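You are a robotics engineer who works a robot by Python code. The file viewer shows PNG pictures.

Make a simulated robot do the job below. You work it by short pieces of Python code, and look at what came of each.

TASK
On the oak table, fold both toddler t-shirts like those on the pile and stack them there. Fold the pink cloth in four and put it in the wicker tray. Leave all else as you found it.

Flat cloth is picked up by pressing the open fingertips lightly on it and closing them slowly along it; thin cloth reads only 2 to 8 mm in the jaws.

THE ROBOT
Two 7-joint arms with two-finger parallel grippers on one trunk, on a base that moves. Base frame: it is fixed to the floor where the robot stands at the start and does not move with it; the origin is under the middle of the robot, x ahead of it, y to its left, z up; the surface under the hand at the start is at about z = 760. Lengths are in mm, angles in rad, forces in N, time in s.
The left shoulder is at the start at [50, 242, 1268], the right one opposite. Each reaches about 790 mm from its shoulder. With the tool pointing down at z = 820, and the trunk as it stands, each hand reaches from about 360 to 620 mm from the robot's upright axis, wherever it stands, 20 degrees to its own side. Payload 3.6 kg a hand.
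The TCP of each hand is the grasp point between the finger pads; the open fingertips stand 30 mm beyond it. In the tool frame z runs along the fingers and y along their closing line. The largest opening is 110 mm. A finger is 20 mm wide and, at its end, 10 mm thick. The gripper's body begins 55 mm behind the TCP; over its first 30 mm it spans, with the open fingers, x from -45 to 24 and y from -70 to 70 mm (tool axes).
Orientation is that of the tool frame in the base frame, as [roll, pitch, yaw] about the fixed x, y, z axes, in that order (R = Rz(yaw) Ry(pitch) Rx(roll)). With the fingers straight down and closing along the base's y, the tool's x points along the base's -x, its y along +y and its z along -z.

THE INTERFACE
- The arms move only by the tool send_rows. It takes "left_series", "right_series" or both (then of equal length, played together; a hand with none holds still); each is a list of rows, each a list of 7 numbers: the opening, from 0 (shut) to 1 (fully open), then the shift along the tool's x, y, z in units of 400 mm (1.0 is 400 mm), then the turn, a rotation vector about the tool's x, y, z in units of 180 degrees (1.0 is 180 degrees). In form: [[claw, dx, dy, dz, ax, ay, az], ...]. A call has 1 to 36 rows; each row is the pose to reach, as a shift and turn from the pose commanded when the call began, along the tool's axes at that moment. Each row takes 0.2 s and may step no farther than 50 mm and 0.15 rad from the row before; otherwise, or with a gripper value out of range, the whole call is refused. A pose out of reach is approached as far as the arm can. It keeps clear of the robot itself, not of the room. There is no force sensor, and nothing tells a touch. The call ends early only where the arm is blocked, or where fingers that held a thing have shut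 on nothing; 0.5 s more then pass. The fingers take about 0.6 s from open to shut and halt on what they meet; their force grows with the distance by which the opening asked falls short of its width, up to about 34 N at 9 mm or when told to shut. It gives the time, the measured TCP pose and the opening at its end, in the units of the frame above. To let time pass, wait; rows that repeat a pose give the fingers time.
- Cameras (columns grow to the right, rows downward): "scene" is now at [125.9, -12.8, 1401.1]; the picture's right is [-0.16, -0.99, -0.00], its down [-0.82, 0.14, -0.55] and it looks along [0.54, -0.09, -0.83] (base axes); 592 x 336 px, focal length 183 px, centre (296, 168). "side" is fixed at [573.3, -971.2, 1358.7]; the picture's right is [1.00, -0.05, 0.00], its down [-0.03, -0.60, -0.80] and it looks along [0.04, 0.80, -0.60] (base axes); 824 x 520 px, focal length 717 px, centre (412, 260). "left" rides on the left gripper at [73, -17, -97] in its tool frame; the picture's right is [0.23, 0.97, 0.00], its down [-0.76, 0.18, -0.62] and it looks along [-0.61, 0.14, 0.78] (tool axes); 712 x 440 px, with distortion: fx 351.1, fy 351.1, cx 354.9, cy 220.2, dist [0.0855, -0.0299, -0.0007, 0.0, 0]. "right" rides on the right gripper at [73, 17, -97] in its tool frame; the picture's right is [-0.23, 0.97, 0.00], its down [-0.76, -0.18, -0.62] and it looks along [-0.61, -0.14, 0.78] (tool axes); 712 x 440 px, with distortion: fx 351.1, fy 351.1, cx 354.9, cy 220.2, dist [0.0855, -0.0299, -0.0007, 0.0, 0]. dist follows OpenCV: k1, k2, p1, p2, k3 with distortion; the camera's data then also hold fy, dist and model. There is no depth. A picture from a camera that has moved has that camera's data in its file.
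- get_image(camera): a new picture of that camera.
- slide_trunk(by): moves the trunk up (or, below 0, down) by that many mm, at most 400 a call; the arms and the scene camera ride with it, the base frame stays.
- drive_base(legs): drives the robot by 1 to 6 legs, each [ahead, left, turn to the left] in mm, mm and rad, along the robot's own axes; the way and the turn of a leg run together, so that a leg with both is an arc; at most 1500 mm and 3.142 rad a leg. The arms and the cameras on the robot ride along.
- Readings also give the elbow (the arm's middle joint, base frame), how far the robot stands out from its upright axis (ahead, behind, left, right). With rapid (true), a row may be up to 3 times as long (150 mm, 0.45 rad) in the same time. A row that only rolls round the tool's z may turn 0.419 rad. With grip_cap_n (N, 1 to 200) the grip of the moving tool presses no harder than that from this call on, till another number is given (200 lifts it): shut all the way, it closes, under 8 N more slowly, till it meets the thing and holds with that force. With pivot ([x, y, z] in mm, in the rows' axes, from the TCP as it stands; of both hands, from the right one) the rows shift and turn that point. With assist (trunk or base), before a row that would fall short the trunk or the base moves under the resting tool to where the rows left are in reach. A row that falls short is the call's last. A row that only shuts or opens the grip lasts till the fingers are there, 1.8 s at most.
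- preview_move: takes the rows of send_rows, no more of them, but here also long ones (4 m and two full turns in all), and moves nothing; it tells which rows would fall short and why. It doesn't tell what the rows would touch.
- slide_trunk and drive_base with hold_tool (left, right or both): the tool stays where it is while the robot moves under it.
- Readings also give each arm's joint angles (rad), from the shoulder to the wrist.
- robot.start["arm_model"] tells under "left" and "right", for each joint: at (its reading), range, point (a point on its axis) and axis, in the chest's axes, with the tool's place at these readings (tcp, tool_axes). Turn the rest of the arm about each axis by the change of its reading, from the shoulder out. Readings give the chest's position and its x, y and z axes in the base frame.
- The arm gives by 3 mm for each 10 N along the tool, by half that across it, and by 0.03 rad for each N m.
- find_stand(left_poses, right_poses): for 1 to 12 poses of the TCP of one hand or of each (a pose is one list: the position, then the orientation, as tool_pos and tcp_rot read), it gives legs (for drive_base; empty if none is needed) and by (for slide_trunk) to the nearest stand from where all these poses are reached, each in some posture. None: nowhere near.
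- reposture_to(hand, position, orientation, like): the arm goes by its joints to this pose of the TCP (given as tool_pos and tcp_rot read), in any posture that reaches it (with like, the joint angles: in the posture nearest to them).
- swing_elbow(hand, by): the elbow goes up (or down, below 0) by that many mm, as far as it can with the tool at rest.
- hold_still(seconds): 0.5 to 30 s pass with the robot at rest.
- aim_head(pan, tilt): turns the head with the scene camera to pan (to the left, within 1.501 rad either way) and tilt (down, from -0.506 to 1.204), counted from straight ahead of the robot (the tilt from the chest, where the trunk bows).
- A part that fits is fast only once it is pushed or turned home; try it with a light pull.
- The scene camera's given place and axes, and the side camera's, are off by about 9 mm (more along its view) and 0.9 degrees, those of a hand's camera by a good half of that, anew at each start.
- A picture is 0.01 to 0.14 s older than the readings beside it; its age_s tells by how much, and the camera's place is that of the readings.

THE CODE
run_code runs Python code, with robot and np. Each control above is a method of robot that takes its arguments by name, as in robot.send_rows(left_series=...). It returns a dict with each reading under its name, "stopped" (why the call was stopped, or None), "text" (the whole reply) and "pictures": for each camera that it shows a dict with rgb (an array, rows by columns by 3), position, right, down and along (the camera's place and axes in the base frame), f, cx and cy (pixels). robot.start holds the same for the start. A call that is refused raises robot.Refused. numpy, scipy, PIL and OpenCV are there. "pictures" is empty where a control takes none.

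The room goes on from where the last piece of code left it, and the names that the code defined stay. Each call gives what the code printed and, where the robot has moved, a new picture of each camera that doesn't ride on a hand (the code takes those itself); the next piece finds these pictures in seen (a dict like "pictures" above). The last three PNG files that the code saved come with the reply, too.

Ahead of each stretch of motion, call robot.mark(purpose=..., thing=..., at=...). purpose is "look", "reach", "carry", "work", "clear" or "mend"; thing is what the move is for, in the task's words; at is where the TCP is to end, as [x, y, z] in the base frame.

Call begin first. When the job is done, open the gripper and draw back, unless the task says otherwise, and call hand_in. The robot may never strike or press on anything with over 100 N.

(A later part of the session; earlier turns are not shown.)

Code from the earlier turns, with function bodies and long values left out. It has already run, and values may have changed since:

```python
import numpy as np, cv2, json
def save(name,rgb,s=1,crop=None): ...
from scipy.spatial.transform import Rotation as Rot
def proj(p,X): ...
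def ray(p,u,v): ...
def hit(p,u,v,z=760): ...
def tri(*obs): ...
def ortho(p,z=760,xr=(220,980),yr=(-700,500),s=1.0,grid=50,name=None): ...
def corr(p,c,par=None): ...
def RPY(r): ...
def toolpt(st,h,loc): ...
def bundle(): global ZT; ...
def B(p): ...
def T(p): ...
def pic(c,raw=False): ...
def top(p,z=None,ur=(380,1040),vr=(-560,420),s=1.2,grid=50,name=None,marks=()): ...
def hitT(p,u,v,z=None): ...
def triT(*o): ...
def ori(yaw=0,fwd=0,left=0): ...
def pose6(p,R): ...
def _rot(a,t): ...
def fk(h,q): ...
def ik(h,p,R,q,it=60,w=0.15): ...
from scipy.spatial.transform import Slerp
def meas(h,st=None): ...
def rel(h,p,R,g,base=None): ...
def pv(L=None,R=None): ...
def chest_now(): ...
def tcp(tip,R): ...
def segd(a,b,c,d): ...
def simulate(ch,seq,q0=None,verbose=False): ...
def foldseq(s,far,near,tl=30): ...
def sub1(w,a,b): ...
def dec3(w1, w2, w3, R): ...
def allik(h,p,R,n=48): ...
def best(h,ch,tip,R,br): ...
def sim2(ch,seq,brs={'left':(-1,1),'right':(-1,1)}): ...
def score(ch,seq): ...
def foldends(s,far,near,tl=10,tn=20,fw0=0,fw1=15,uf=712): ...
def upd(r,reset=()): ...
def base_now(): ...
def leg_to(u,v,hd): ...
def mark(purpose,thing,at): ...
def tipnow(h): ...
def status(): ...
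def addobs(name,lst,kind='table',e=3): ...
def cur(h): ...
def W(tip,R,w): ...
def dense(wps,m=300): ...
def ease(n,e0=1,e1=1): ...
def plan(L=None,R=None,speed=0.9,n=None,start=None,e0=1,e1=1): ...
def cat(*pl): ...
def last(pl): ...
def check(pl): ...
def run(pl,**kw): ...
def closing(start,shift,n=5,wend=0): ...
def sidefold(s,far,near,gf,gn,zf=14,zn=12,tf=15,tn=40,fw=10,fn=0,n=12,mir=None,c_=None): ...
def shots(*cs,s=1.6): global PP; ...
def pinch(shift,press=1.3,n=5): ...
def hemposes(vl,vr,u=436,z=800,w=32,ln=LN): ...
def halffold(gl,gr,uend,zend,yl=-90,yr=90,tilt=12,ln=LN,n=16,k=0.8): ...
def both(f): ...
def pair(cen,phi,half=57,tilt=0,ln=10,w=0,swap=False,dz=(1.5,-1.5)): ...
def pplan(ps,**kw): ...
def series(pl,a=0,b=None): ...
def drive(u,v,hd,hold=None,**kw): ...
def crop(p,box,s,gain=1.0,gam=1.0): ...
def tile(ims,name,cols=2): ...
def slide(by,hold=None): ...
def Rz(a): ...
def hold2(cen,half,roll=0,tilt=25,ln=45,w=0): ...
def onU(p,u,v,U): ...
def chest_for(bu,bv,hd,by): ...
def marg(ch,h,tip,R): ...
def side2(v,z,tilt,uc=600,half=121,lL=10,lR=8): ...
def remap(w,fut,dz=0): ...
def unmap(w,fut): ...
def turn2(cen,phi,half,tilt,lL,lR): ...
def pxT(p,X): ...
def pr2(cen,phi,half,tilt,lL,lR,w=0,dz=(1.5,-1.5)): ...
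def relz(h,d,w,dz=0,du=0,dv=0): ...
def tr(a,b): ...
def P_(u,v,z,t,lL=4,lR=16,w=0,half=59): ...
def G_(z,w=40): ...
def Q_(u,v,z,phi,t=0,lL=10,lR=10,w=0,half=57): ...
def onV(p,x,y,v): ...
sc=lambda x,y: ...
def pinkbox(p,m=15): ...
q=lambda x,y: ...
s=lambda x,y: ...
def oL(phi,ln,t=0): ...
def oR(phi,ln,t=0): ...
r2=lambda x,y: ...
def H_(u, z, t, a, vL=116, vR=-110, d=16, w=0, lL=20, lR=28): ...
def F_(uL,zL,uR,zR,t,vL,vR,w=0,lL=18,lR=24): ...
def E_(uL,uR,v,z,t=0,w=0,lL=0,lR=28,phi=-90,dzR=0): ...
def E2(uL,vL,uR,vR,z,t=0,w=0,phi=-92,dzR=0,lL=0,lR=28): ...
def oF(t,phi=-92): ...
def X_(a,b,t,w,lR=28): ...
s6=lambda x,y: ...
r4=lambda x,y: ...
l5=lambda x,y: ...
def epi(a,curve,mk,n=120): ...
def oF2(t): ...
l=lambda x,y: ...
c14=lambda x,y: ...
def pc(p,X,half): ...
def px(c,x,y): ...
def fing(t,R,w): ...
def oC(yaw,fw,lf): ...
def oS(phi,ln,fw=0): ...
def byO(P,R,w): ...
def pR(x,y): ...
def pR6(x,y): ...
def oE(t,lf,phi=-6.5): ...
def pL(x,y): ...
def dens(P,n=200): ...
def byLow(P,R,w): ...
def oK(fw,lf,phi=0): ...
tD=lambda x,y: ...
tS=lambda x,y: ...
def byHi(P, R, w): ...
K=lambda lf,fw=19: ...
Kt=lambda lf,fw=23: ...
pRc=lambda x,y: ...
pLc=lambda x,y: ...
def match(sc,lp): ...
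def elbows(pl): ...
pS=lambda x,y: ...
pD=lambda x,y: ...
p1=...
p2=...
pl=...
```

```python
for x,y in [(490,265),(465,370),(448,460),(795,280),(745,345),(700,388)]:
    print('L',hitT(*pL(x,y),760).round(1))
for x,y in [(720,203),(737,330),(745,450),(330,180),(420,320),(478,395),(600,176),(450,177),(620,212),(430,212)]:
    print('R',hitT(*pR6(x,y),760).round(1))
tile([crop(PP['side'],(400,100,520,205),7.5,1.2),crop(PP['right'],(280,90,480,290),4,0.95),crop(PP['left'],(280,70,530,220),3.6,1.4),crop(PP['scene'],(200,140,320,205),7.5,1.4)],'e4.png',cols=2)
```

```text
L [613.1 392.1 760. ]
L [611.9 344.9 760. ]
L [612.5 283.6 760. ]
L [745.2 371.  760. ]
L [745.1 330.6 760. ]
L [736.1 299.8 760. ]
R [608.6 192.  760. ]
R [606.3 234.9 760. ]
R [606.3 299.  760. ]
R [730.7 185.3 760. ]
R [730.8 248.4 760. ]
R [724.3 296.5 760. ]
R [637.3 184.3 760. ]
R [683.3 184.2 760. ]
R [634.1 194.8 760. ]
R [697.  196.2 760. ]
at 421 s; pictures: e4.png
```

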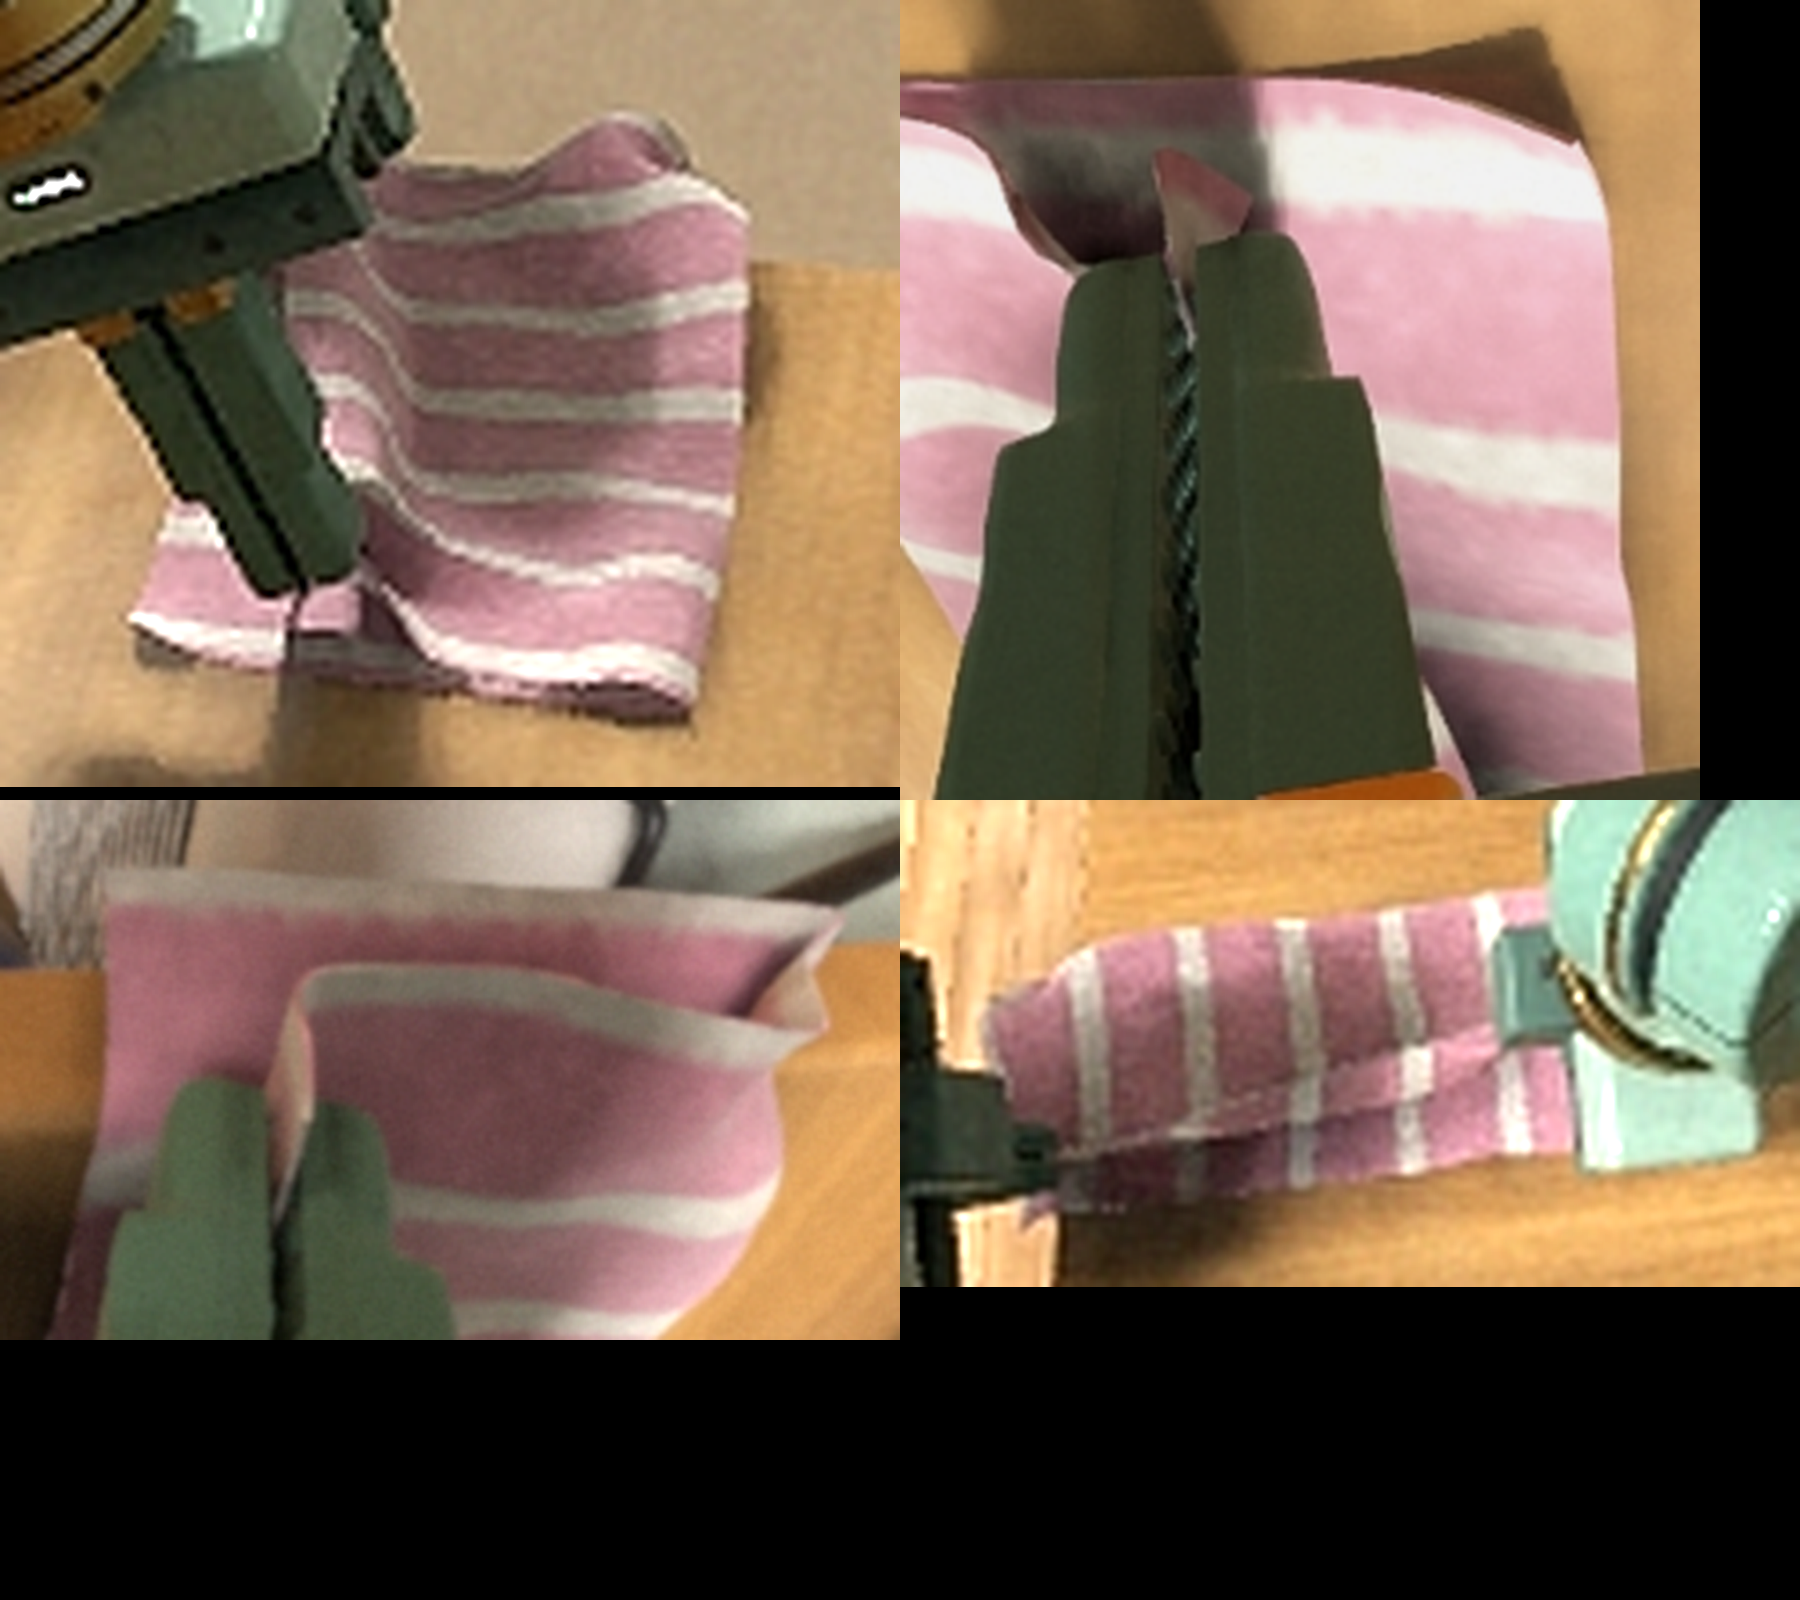

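```python
sL,sR=cur('left'),cur('right')
rel1={'left':[(sL[0],sL[1],9.),(sL[0]+[-4,0,1],sL[1],22.),(sL[0]+[-9,0,4],sL[1],32.)],
      'right':[(sR[0],sR[1],9.),(sR[0]+[-1,0,1],sR[1],22.),(sR[0]+[-3,0,4],sR[1],34.)]}
preL=W((660,470,800),oK(10,-40),50)
p2=plan(L=[W((608,410,800),oL(0,12,24),36),W((615,445,825),Rz(-30)@ori(-90,22,-12),42),preL],
        R=[W((630,197,803),oR(0,8,24),38),W((610,140,860),oR(0,8,20),44),W((570,10,915),oR(0,5,12),50)],speed=0.9,start=last(rel1))
pl=cat(rel1,p2); check(pl); elbows(pl)
for fw in (0,10,16,22):
  for lf in (-35,-45,-55):
    q=plan(L=[W((608,410,800),oL(0,12,24),36),W((660,470,800),oK(fw,lf),50),W((660,410,765),oK(fw,lf),30)]); print(fw,lf,end=' '); elbows(q)
```

```text
[17 rows] every row is in reach
left lowest elbow [368. 738. 927.] row 17 end [368. 738. 927.] q [ 0.65  1.03 -0.45  1.95  2.04 -1.46 -2.21]
right lowest elbow [ 562. -118.  977.] row 2 end [ 435. -283. 1099.] q [ 1.98  1.17 -1.49  2.49  2.18 -1.84  0.36]
0 -35 left lowest elbow [424. 699. 908.] row 16 end [424. 699. 908.] q [ 0.88  0.85 -0.72  1.86  1.98 -1.62 -1.97]
0 -45 left lowest elbow [398. 675. 864.] row 16 end [398. 675. 864.] q [ 0.66  0.73 -0.42  1.8   2.06 -1.74 -2.08]
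0 -55 left lowest elbow [382. 646. 832.] row 16 end [382. 646. 832.] q [ 0.55  0.59 -0.21  1.72  2.16 -1.86 -2.17]
10 -35 left lowest elbow [401. 719. 918.] row 16 end [401. 719. 918.] q [ 0.82  0.95 -0.75  2.    1.77 -1.36 -2.03]
10 -45 left lowest elbow [367. 677. 851.] row 16 end [367. 677. 851.] q [ 0.52  0.73 -0.32  1.93  1.88 -1.58 -2.17]
10 -55 left lowest elbow [351. 630. 812.] row 16 end [351. 630. 812.] q [ 0.42  0.52 -0.08  1.84  2.   -1.78 -2.26]
16 -35 left lowest elbow [394. 734. 939.] row 16 end [394. 734. 939.] q [ 0.86  1.04 -0.88  2.08  1.62 -1.14 -2.04]
16 -45 left lowest elbow [351. 689. 856.] row 16 end [351. 689. 856.] q [ 0.46  0.78 -0.32  2.    1.77 -1.41 -2.24]
16 -55 left lowest elbow [333. 617. 801.] row 16 end [333. 617. 801.] q [ 0.35  0.47 -0.01  1.91  1.91 -1.73 -2.33]
22 -35 left lowest elbow [389. 746. 960.] row 16 end [389. 746. 960.] q [ 0.94  1.12 -1.04  2.14  1.43 -0.92 -2.01]
22 -45 left lowest elbow [344. 720. 889.] row 16 end [344. 720. 889.] q [ 0.47  0.94 -0.47  2.06  1.66 -1.08 -2.32]
22 -55 left lowest elbow [314. 603. 791.] row 16 end [314. 603. 791.] q [ 0.28  0.41  0.05  1.96  1.83 -1.67 -2.42]
at 421 s; pictures: scene, side
```

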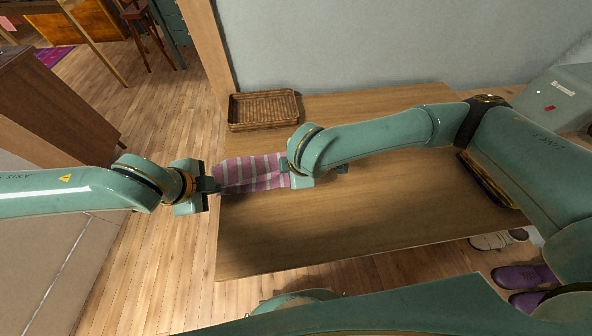

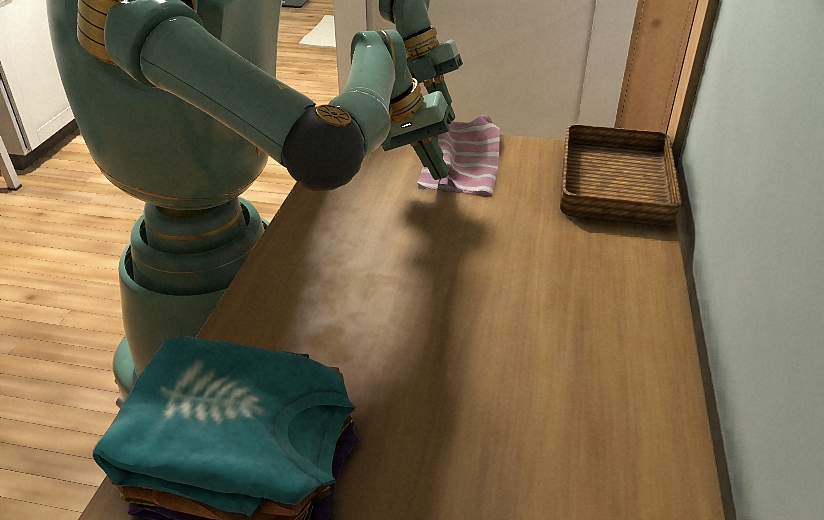

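```python
p2=plan(L=[W((611,404,790),oL(0,10,25),35),W((606,412,808),oL(0,11,24),38)],
        R=[W((634,200,792),oR(0,8,25),37),W((626,195,812),oR(0,8,24),40)],speed=0.45,start=last(rel1),e0=0)
pl=cat(rel1,p2)
if check(pl):
    mark('clear','pink cloth',(594,418,835)); run(pl); status()
    shots('left','right'); top(PP['scene'],z=760,ur=(520,800),vr=(130,470),s=3,name='c.png')
```

```text
[5 rows] every row is in reach
t 423.6 base [167.1 236.3   0.8] chest [ 265.  233. 1080.] tilt 0.26 trunk [-193.0, 570.0]
 left: tip [605.6 411.2 807.8] off [-0.4 -0.8 -0.2] ang 0.1 w 38.6 q [ 1.79  1.03 -1.84  2.5   1.29 -1.41  0.42] el [ 461.  731. 1061.]
 right: tip [625.6 194.7 811.7] off [-0.5 -0.2 -0.3] ang 0.3 w 40.5 q [ 1.61  0.47 -1.6   2.26  1.5  -1.89  0.82] el [ 570. -121. 1009.]
at 424 s; pictures: scene, side, a.png, b.png, c.png
```

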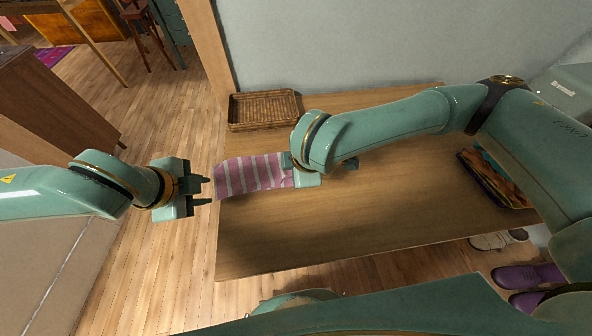

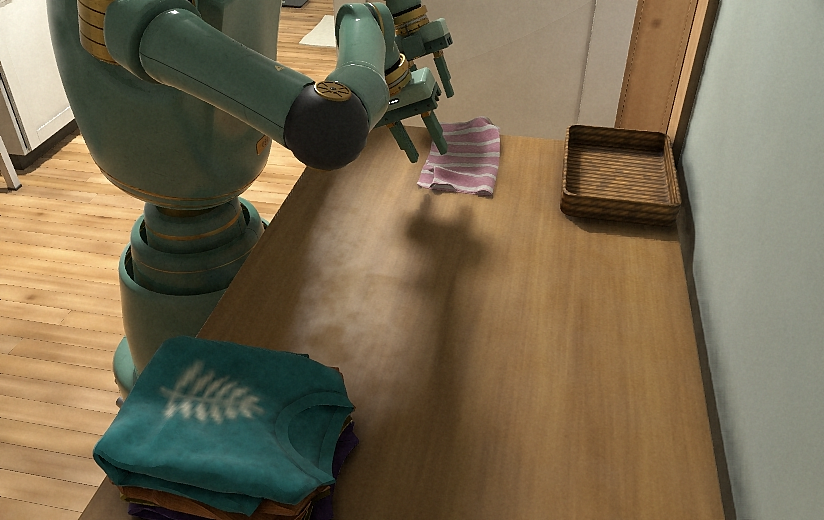

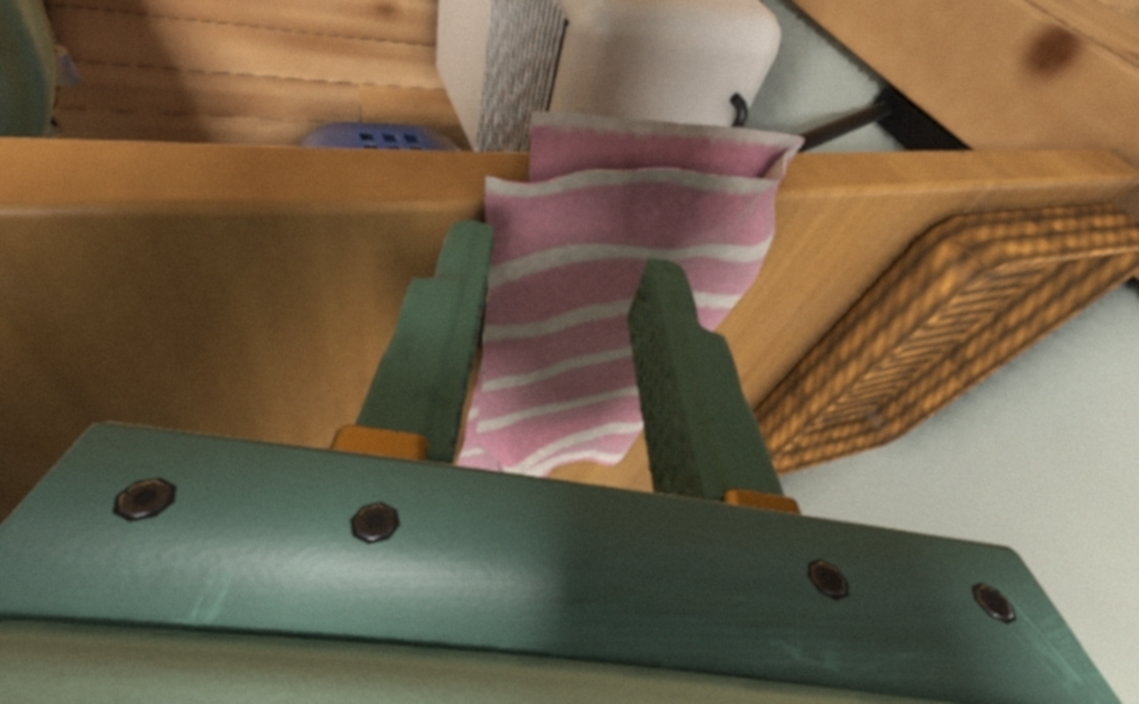

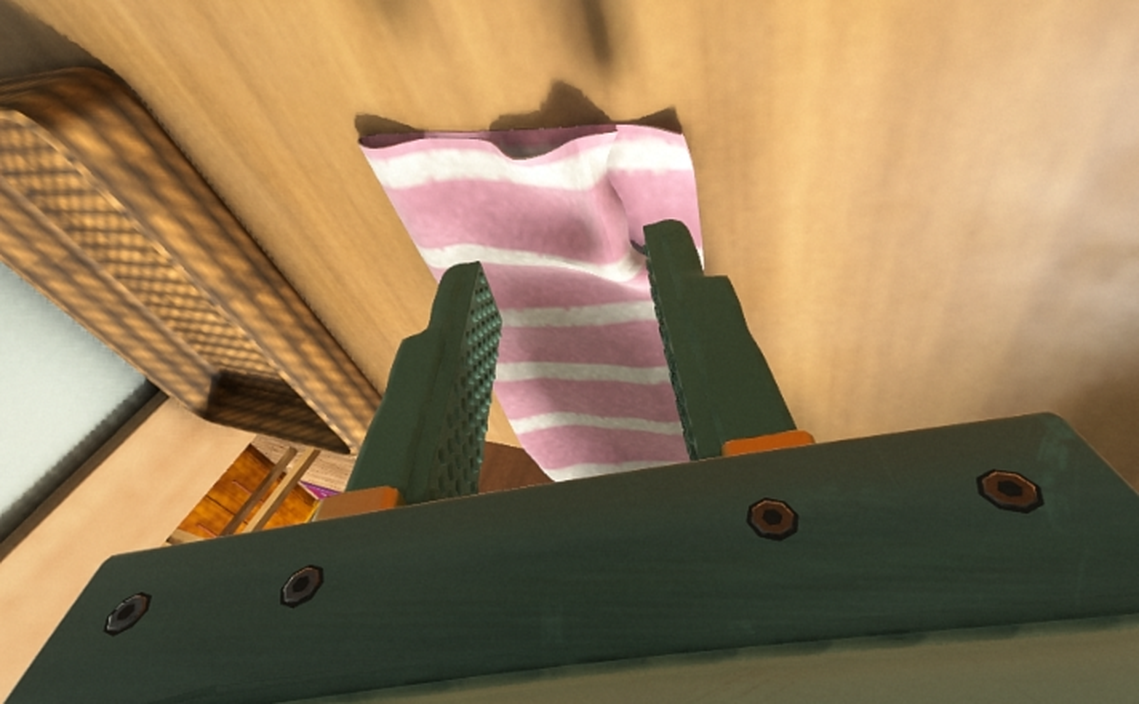

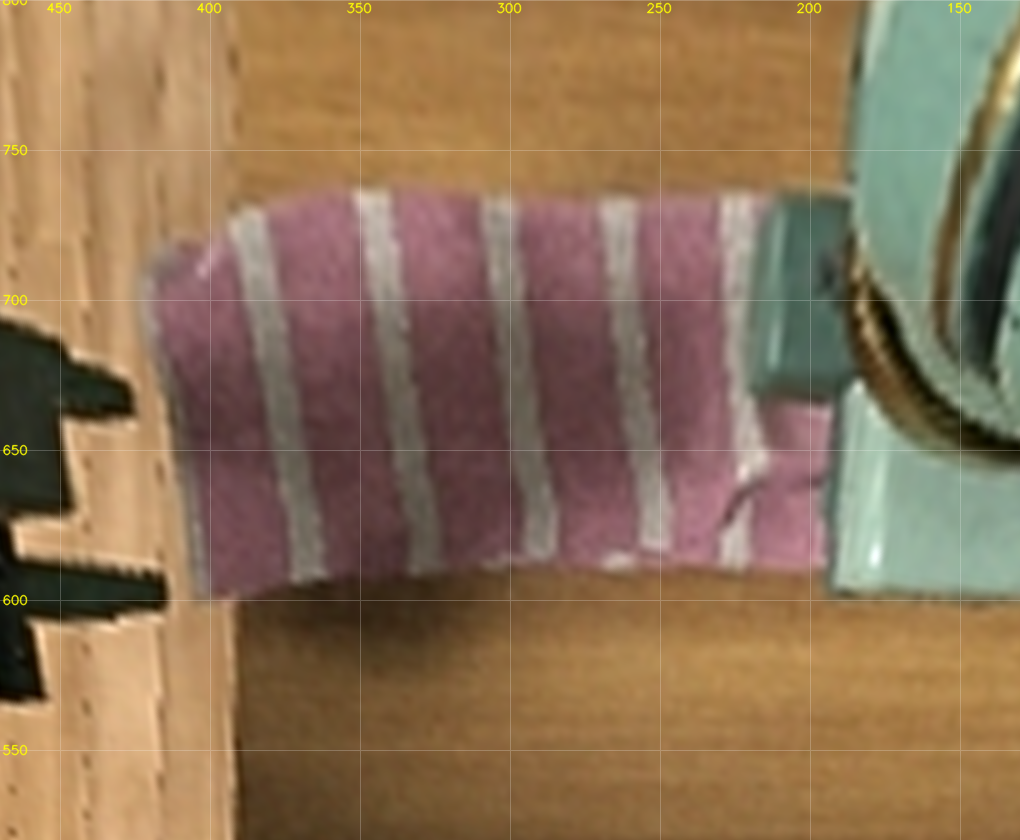

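```python
tile([crop(PP['side'],(405,105,515,205),8,1.2),crop(PP['right'],(300,40,460,200),5,0.92),crop(PP['left'],(280,55,520,310),3.3,1.4),crop(PP['scene'],(205,145,305,205),9,1.4)],'e5.png',cols=2)
for x,y in [(617,130),(608,170),(630,235),(682,133),(360,148),(560,128)]:
    print('R',hitT(*pR6(x,y),761).round(1))
PA=dict(PP)
```

```text
R [628.3 185.3 761. ]
R [634.  198.4 761. ]
R [631.2 223.8 761. ]
R [608.8 187.5 761. ]
R [733.  187.2 761. ]
R [646.9 183.6 761. ]
at 424 s; pictures: e5.png
```

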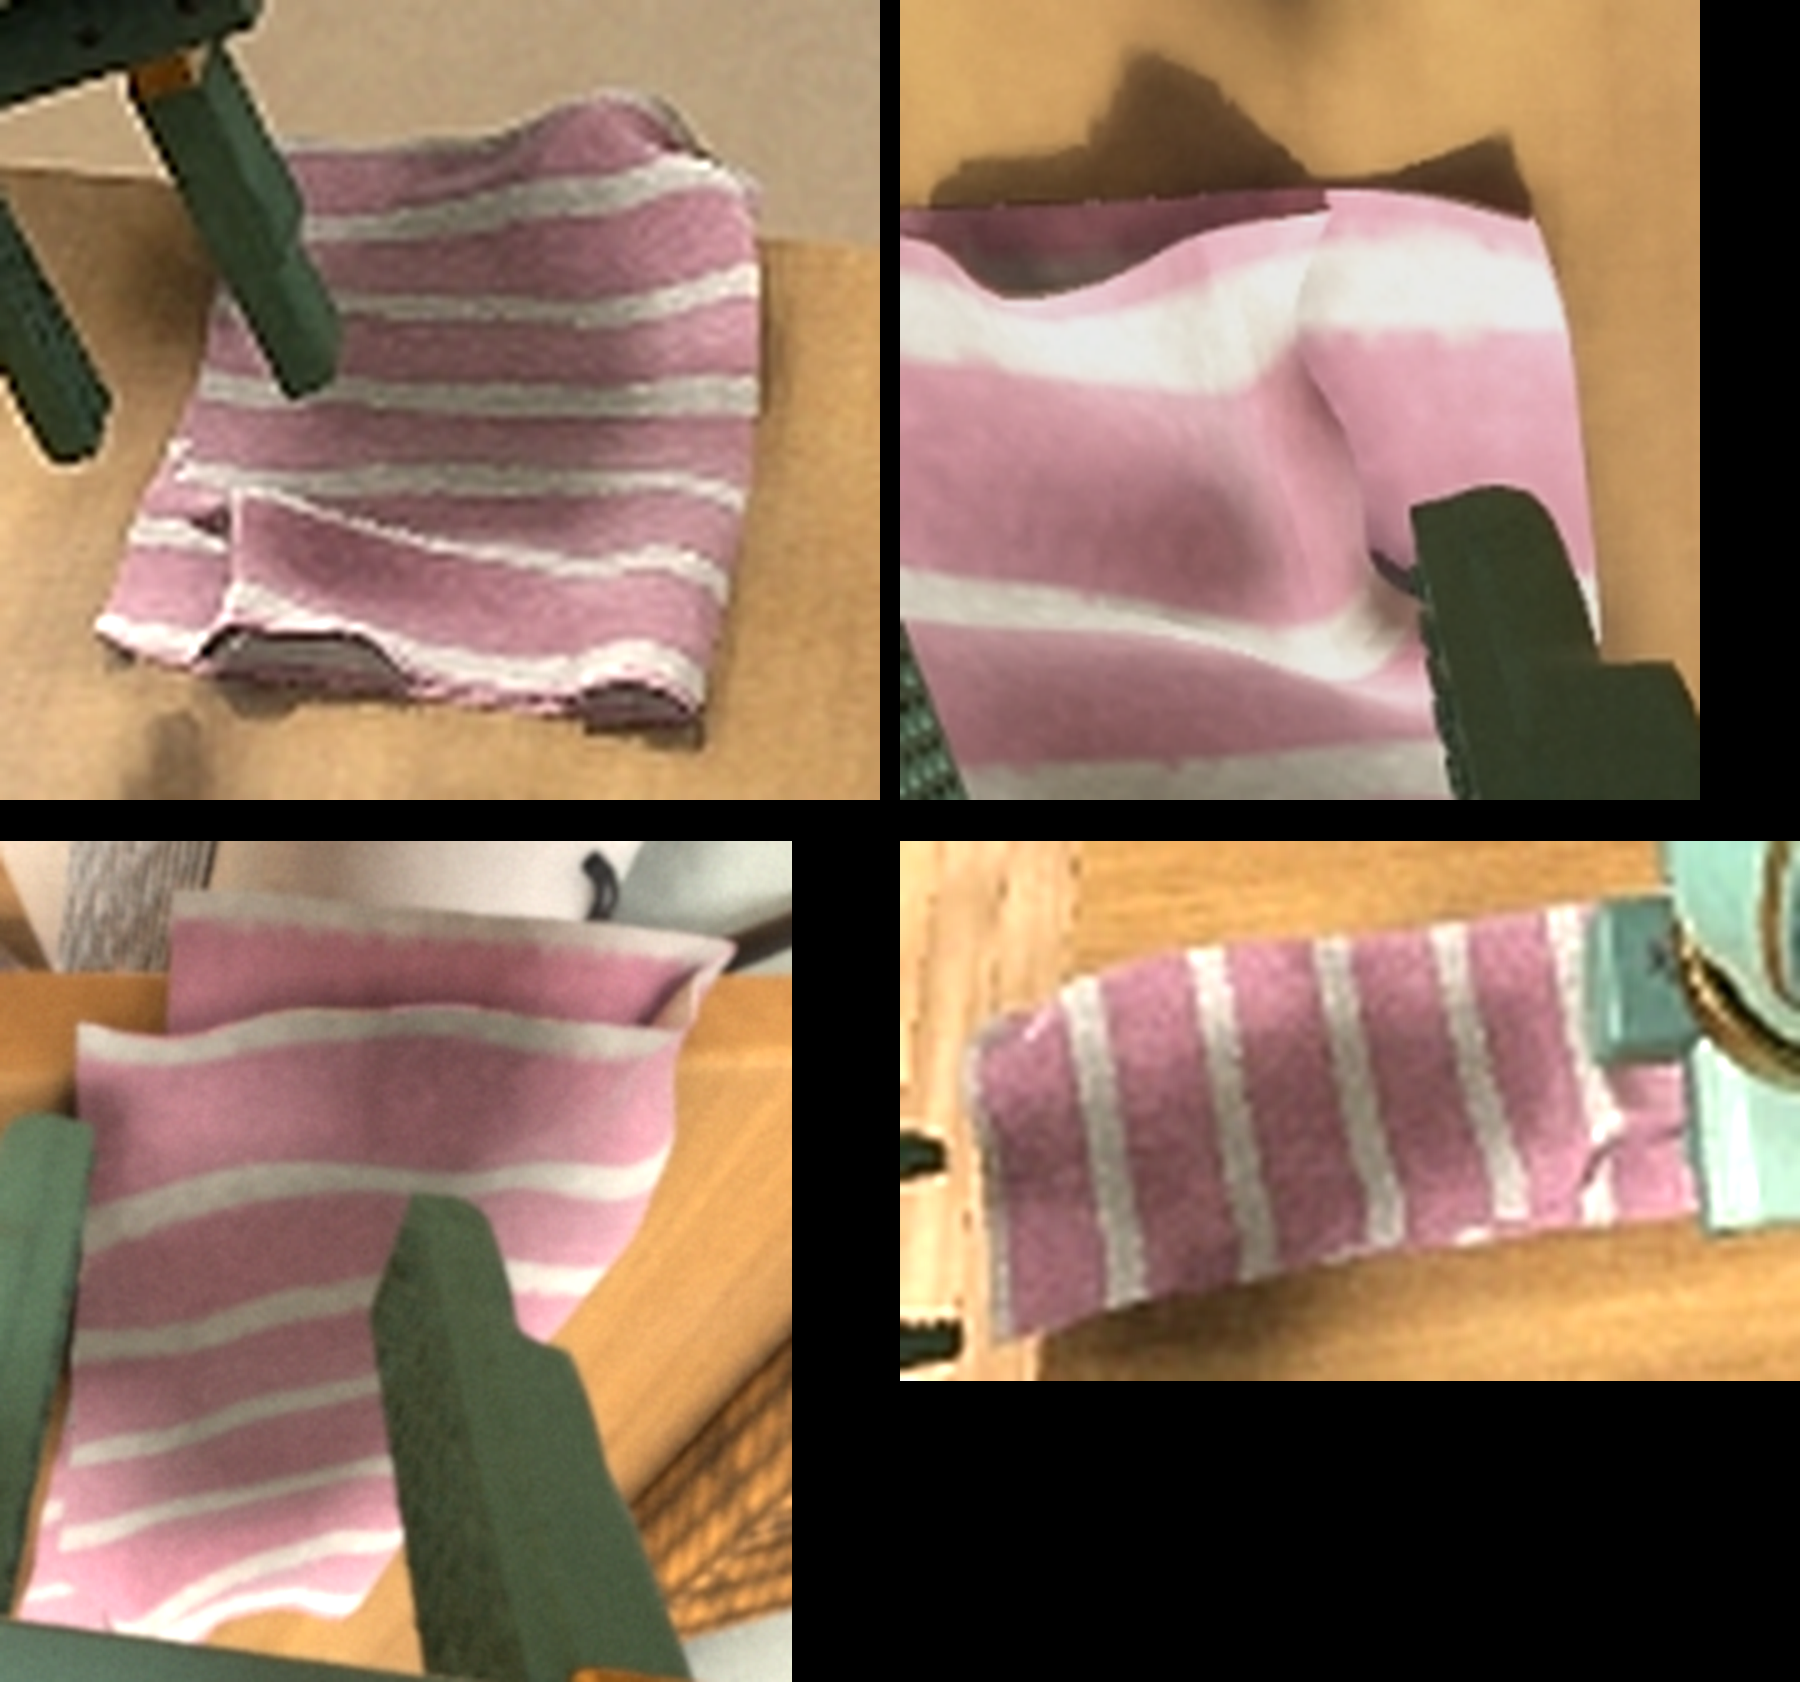

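```python
RG=oK(0,-45)
R0=cur('left')[1]
mid=Slerp([0,1],Rot.from_matrix(np.array([R0,RG])))(0.5).as_matrix()
pl=plan(L=[W((630,450,806),mid,52),W((660,456,768),RG,64)],
        R=[W((608,135,865),oR(0,8,20),46),W((570,10,915),oR(0,5,12),56)],speed=0.95)
elbows(pl)
if check(pl):
    mark('reach','pink cloth',(660,477,789)); run(pl); status()
    shots('left'); top(PP['scene'],z=760,ur=(520,800),vr=(130,470),s=3,name='b.png')
```

```text
left lowest elbow [387. 695. 877.] row 13 end [387. 695. 877.] q [ 0.64  0.81 -0.36  1.75  2.16 -1.78 -2.16]
right lowest elbow [ 571. -129. 1027.] row 1 end [ 435. -283. 1099.] q [ 1.98  1.17 -1.49  2.49  2.18 -1.84  0.36]
[13 rows] every row is in reach
t 427.4 base [167.1 236.3   0.8] chest [ 265.  233. 1080.] tilt 0.26 trunk [-193.0, 570.0]
 left: tip [659.9 455.2 768.6] off [-0.2 -0.9  0.7] ang 0.3 w 63.6 q [ 1.57  1.14 -1.72  1.76  2.48 -1.01 -2.67] el [ 427.  749. 1031.]
 right: tip [570.1   9.8 914.7] off [ 0.1 -0.2 -0.3] ang 0.1 w 56.4 q [ 1.88  1.17 -1.38  2.51  2.2  -1.9   0.39] el [ 437. -282. 1088.]
at 427 s; pictures: scene, side, a.png, b.png
```

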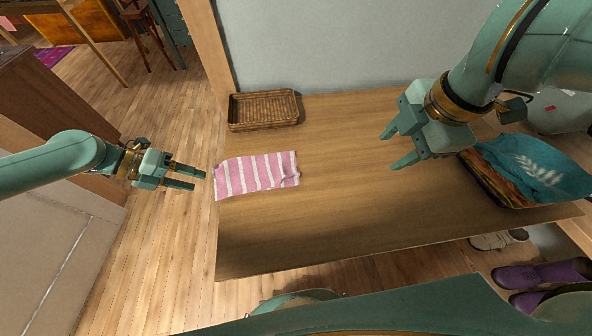

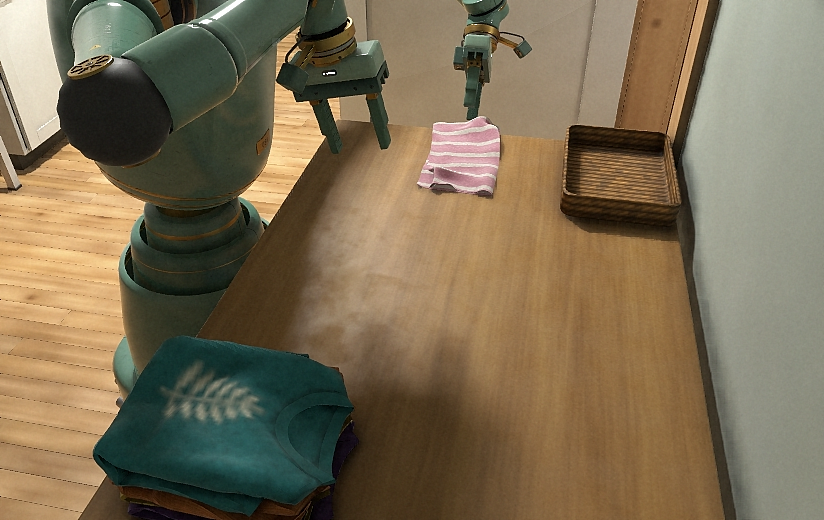

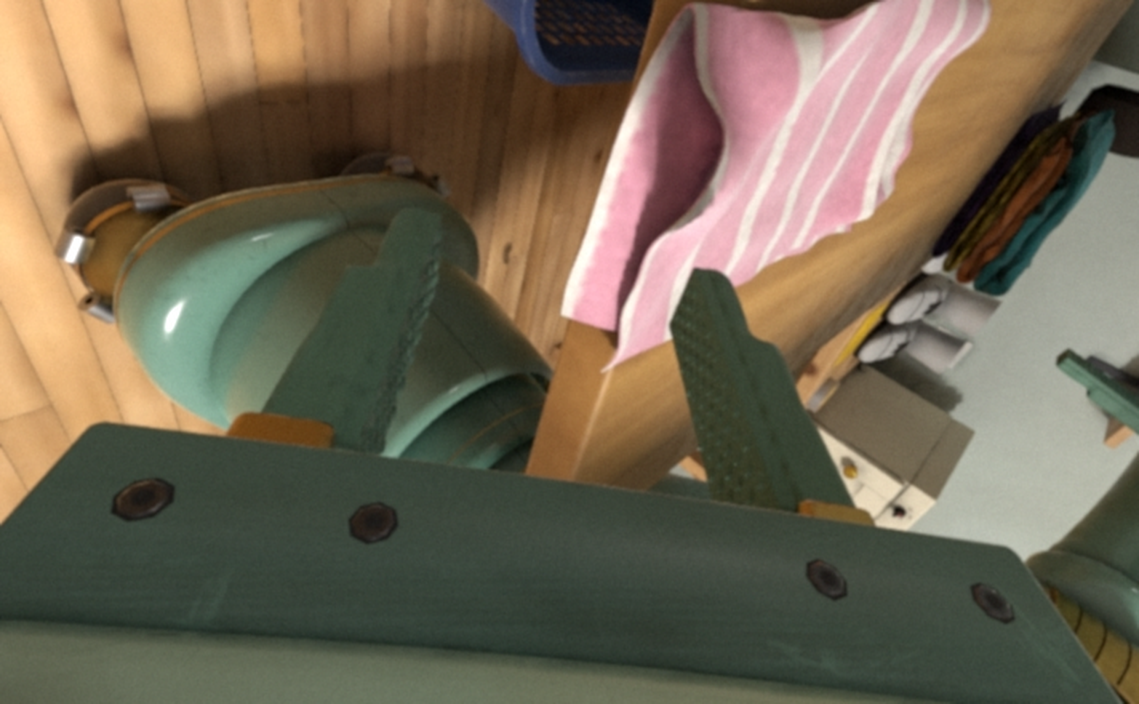

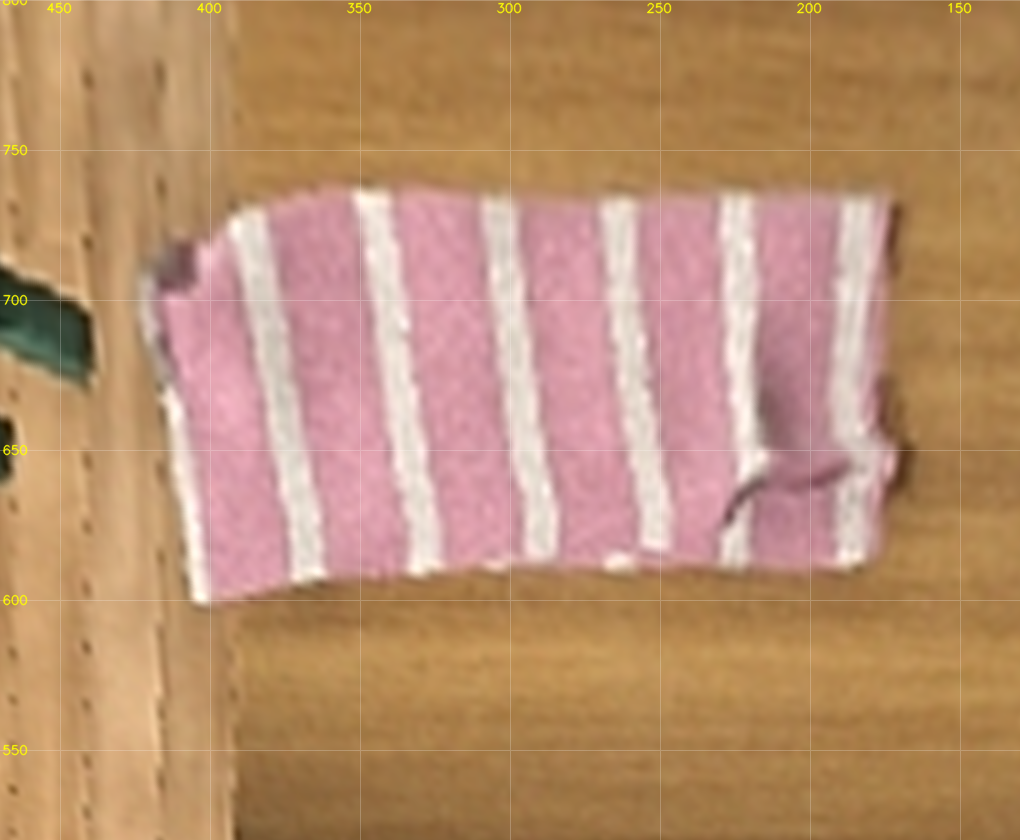

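```python
A_=lambda x,y:(PA['left'],x/1.6,y/1.6)
print('low near',triT(A_(532,112),pL(562,315)))
print('low far',triT(A_(803,137),pL(690,4)))
print('top near',triT(A_(486,177),pL(603,371)))
def curve3(ptsB,polyA):
    polyA=np.array(polyA,float); t=np.linspace(0,len(polyA)-1,200)
    xs=np.interp(t,range(len(polyA)),polyA[:,0]);ys=np.interp(t,range(len(polyA)),polyA[:,1])
    for b in ptsB:
        r=[(sum(tri(A_(x,y),pL(*b))[1]),x,y) for x,y in zip(xs,ys)]; e,x,y=min(r); print(b,triT(A_(x,y),pL(*b)),round(x),round(y))
print('low'); curve3([(585,240),(610,160),(640,80)],[(532,112),(620,118),(720,127),(803,137)])
print('top'); curve3([(620,315),(633,283),(652,243),(690,208),(715,170),(722,130)],[(486,177),(525,183),(580,171),(640,168),(700,171),(745,177),(777,180)])
for x,y in [(575,480),(610,375)]: print('table top edge',hitT(*pL(x,y),758).round(1), hitT(*pL(x,y),760.7).round(1))
for x,y in [(527,472),(566,330),(645,40)]: print('table lower edge',onV(*pL(x,y),396.5))
for x,y in [(20,207),(440,204),(900,187)]: print('A top edge',hitT(*A_(x,y),758).round(1), hitT(*A_(x,y),760.7).round(1))
for x,y in [(20,138),(440,150),(900,152)]: print('A lower edge',onV(*A_(x,y),396.5))
save('e6.png',PP['left']['rgb'],4,(320,0,560,310))
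```

```text
low near (array([616.9, 418.1, 742.4]), array([0.3, 0.3]))
low far (array([720.1, 422. , 758.3]), array([0.6, 0.6]))
top near (array([597.8, 407. , 760.6]), array([0.2, 0.2]))
low
(585, 240) (array([650. , 419.4, 745. ]), array([0.1, 0.1])) 626 118
(610, 160) (array([677.5, 419. , 746. ]), array([0., 0.])) 692 124
(640, 80) (array([700.5, 419.1, 748.7]), array([0.1, 0.1])) 745 130
top
(620, 315) (array([627.1, 410.3, 761.8]), array([0., 0.])) 576 172
(633, 283) (array([642.9, 413.3, 764.3]), array([0., 0.])) 625 169
(652, 243) (array([659.5, 414.7, 766.8]), array([0.1, 0.1])) 672 170
(690, 208) (array([677. , 419.7, 777.3]), array([0., 0.])) 736 176
(715, 170) (array([689.1, 420.4, 780.5]), array([0., 0.])) 770 179
(722, 130) (array([697.5, 417.1, 776.4]), array([0.1, 0.1])) 777 180
table top edge [517.2 393.2 758. ] [523.7 398.1 760.7]
table top edge [588.4 395.5 758. ] [592.8 400.4 760.7]
table lower edge [498. 396. 731.]
table lower edge [594. 396. 731.]
table lower edge [706. 396. 730.]
A top edge [488.3 394.5 758. ] [489.2 396.6 760.7]
A top edge [585.3 395.4 758. ] [584.4 397.5 760.7]
A top edge [797.5 399.2 758. ] [792.7 401.3 760.7]
A lower edge [487. 396. 734.]
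A lower edge [592. 396. 731.]
A lower edge [832. 396. 726.]
at 427 s; pictures: e6.png
```

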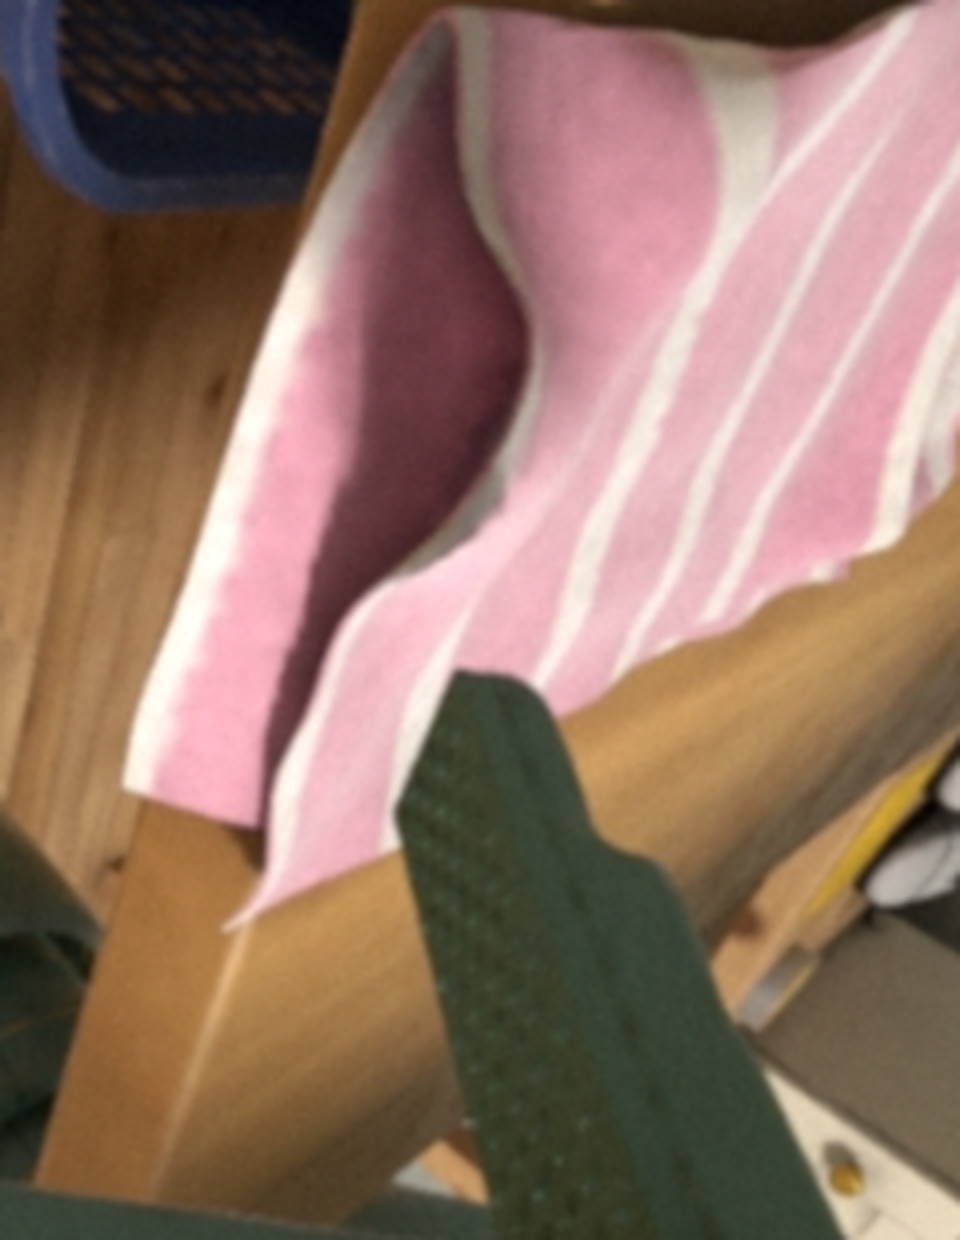

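```python
U=664
p1=plan(L=[byLow((662,455,734),RG,78),byLow((U,425,725),RG,80),byLow((U,402,724),RG,80)],speed=0.45,e1=1)
p2={'left':[byLow((U,400.5,733),RG,66),byLow((U,400.2,744),RG,50),byLow((U,400,753),RG,36),byLow((U,400,759),RG,24),byLow((U,400,760.5),RG,15),byLow((U,400,761),RG,8),W((U,399.5,761.5),RG,0)]}
pl=cat(p1,p2)
for t,R_,w in pl['left']:
    F=fing(t,R_,w); print(t.round(0),round(w),'inner edges',F[0,0].round(0)[1:],F[1,0].round(0)[1:])
if check(pl):
    mark('reach','pink cloth',(U,420.7,782.7)); run(pl); status()
    shots('left'); top(PP['scene'],z=760,ur=(520,800),vr=(130,470),s=3,name='b.png')
```

```text
[661. 446. 766.] 70 inner edges [421. 791.] [471. 741.]
[662. 429. 762.] 78 inner edges [401. 789.] [456. 734.]
[663. 412. 757.] 79 inner edges [384. 785.] [440. 729.]
[664. 394. 753.] 80 inner edges [366. 781.] [423. 725.]
[664. 381. 752.] 80 inner edges [353. 781.] [409. 724.]
[664. 374. 752.] 80 inner edges [345. 781.] [402. 724.]
[664. 377. 756.] 66 inner edges [354. 780.] [400. 733.]
[664. 383. 762.] 50 inner edges [365. 779.] [400. 744.]
[664. 387. 766.] 36 inner edges [375. 778.] [400. 753.]
[664. 392. 767.] 24 inner edges [383. 776.] [400. 759.]
[664. 395. 766.] 15 inner edges [389. 771.] [400. 760.]
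[664. 397. 764.] 8 inner edges [394. 767.] [400. 761.]
[664. 400. 762.] 0 inner edges [400. 762.] [400. 762.]
[13 rows] every row is in reach
t 430.2 base [167.1 236.2   0.8] chest [ 264.  233. 1081.] tilt 0.259 trunk [-193.0, 570.0]
 left: tip [664.3 398.2 763.7] off [ 0.3 -1.2  2.2] ang 0.2 w 2.7 q [ 1.57  1.03 -1.73  1.79  2.36 -0.9  -2.56] el [ 457.  729. 1022.]
 right: tip [569.8   9.5 914.6] off [-0.3 -0.5 -0.4] ang 0.1 w 56.4 q [ 1.88  1.17 -1.38  2.51  2.19 -1.9   0.39] el [ 437. -282. 1088.]
at 430 s; pictures: scene, side, a.png, b.png
```

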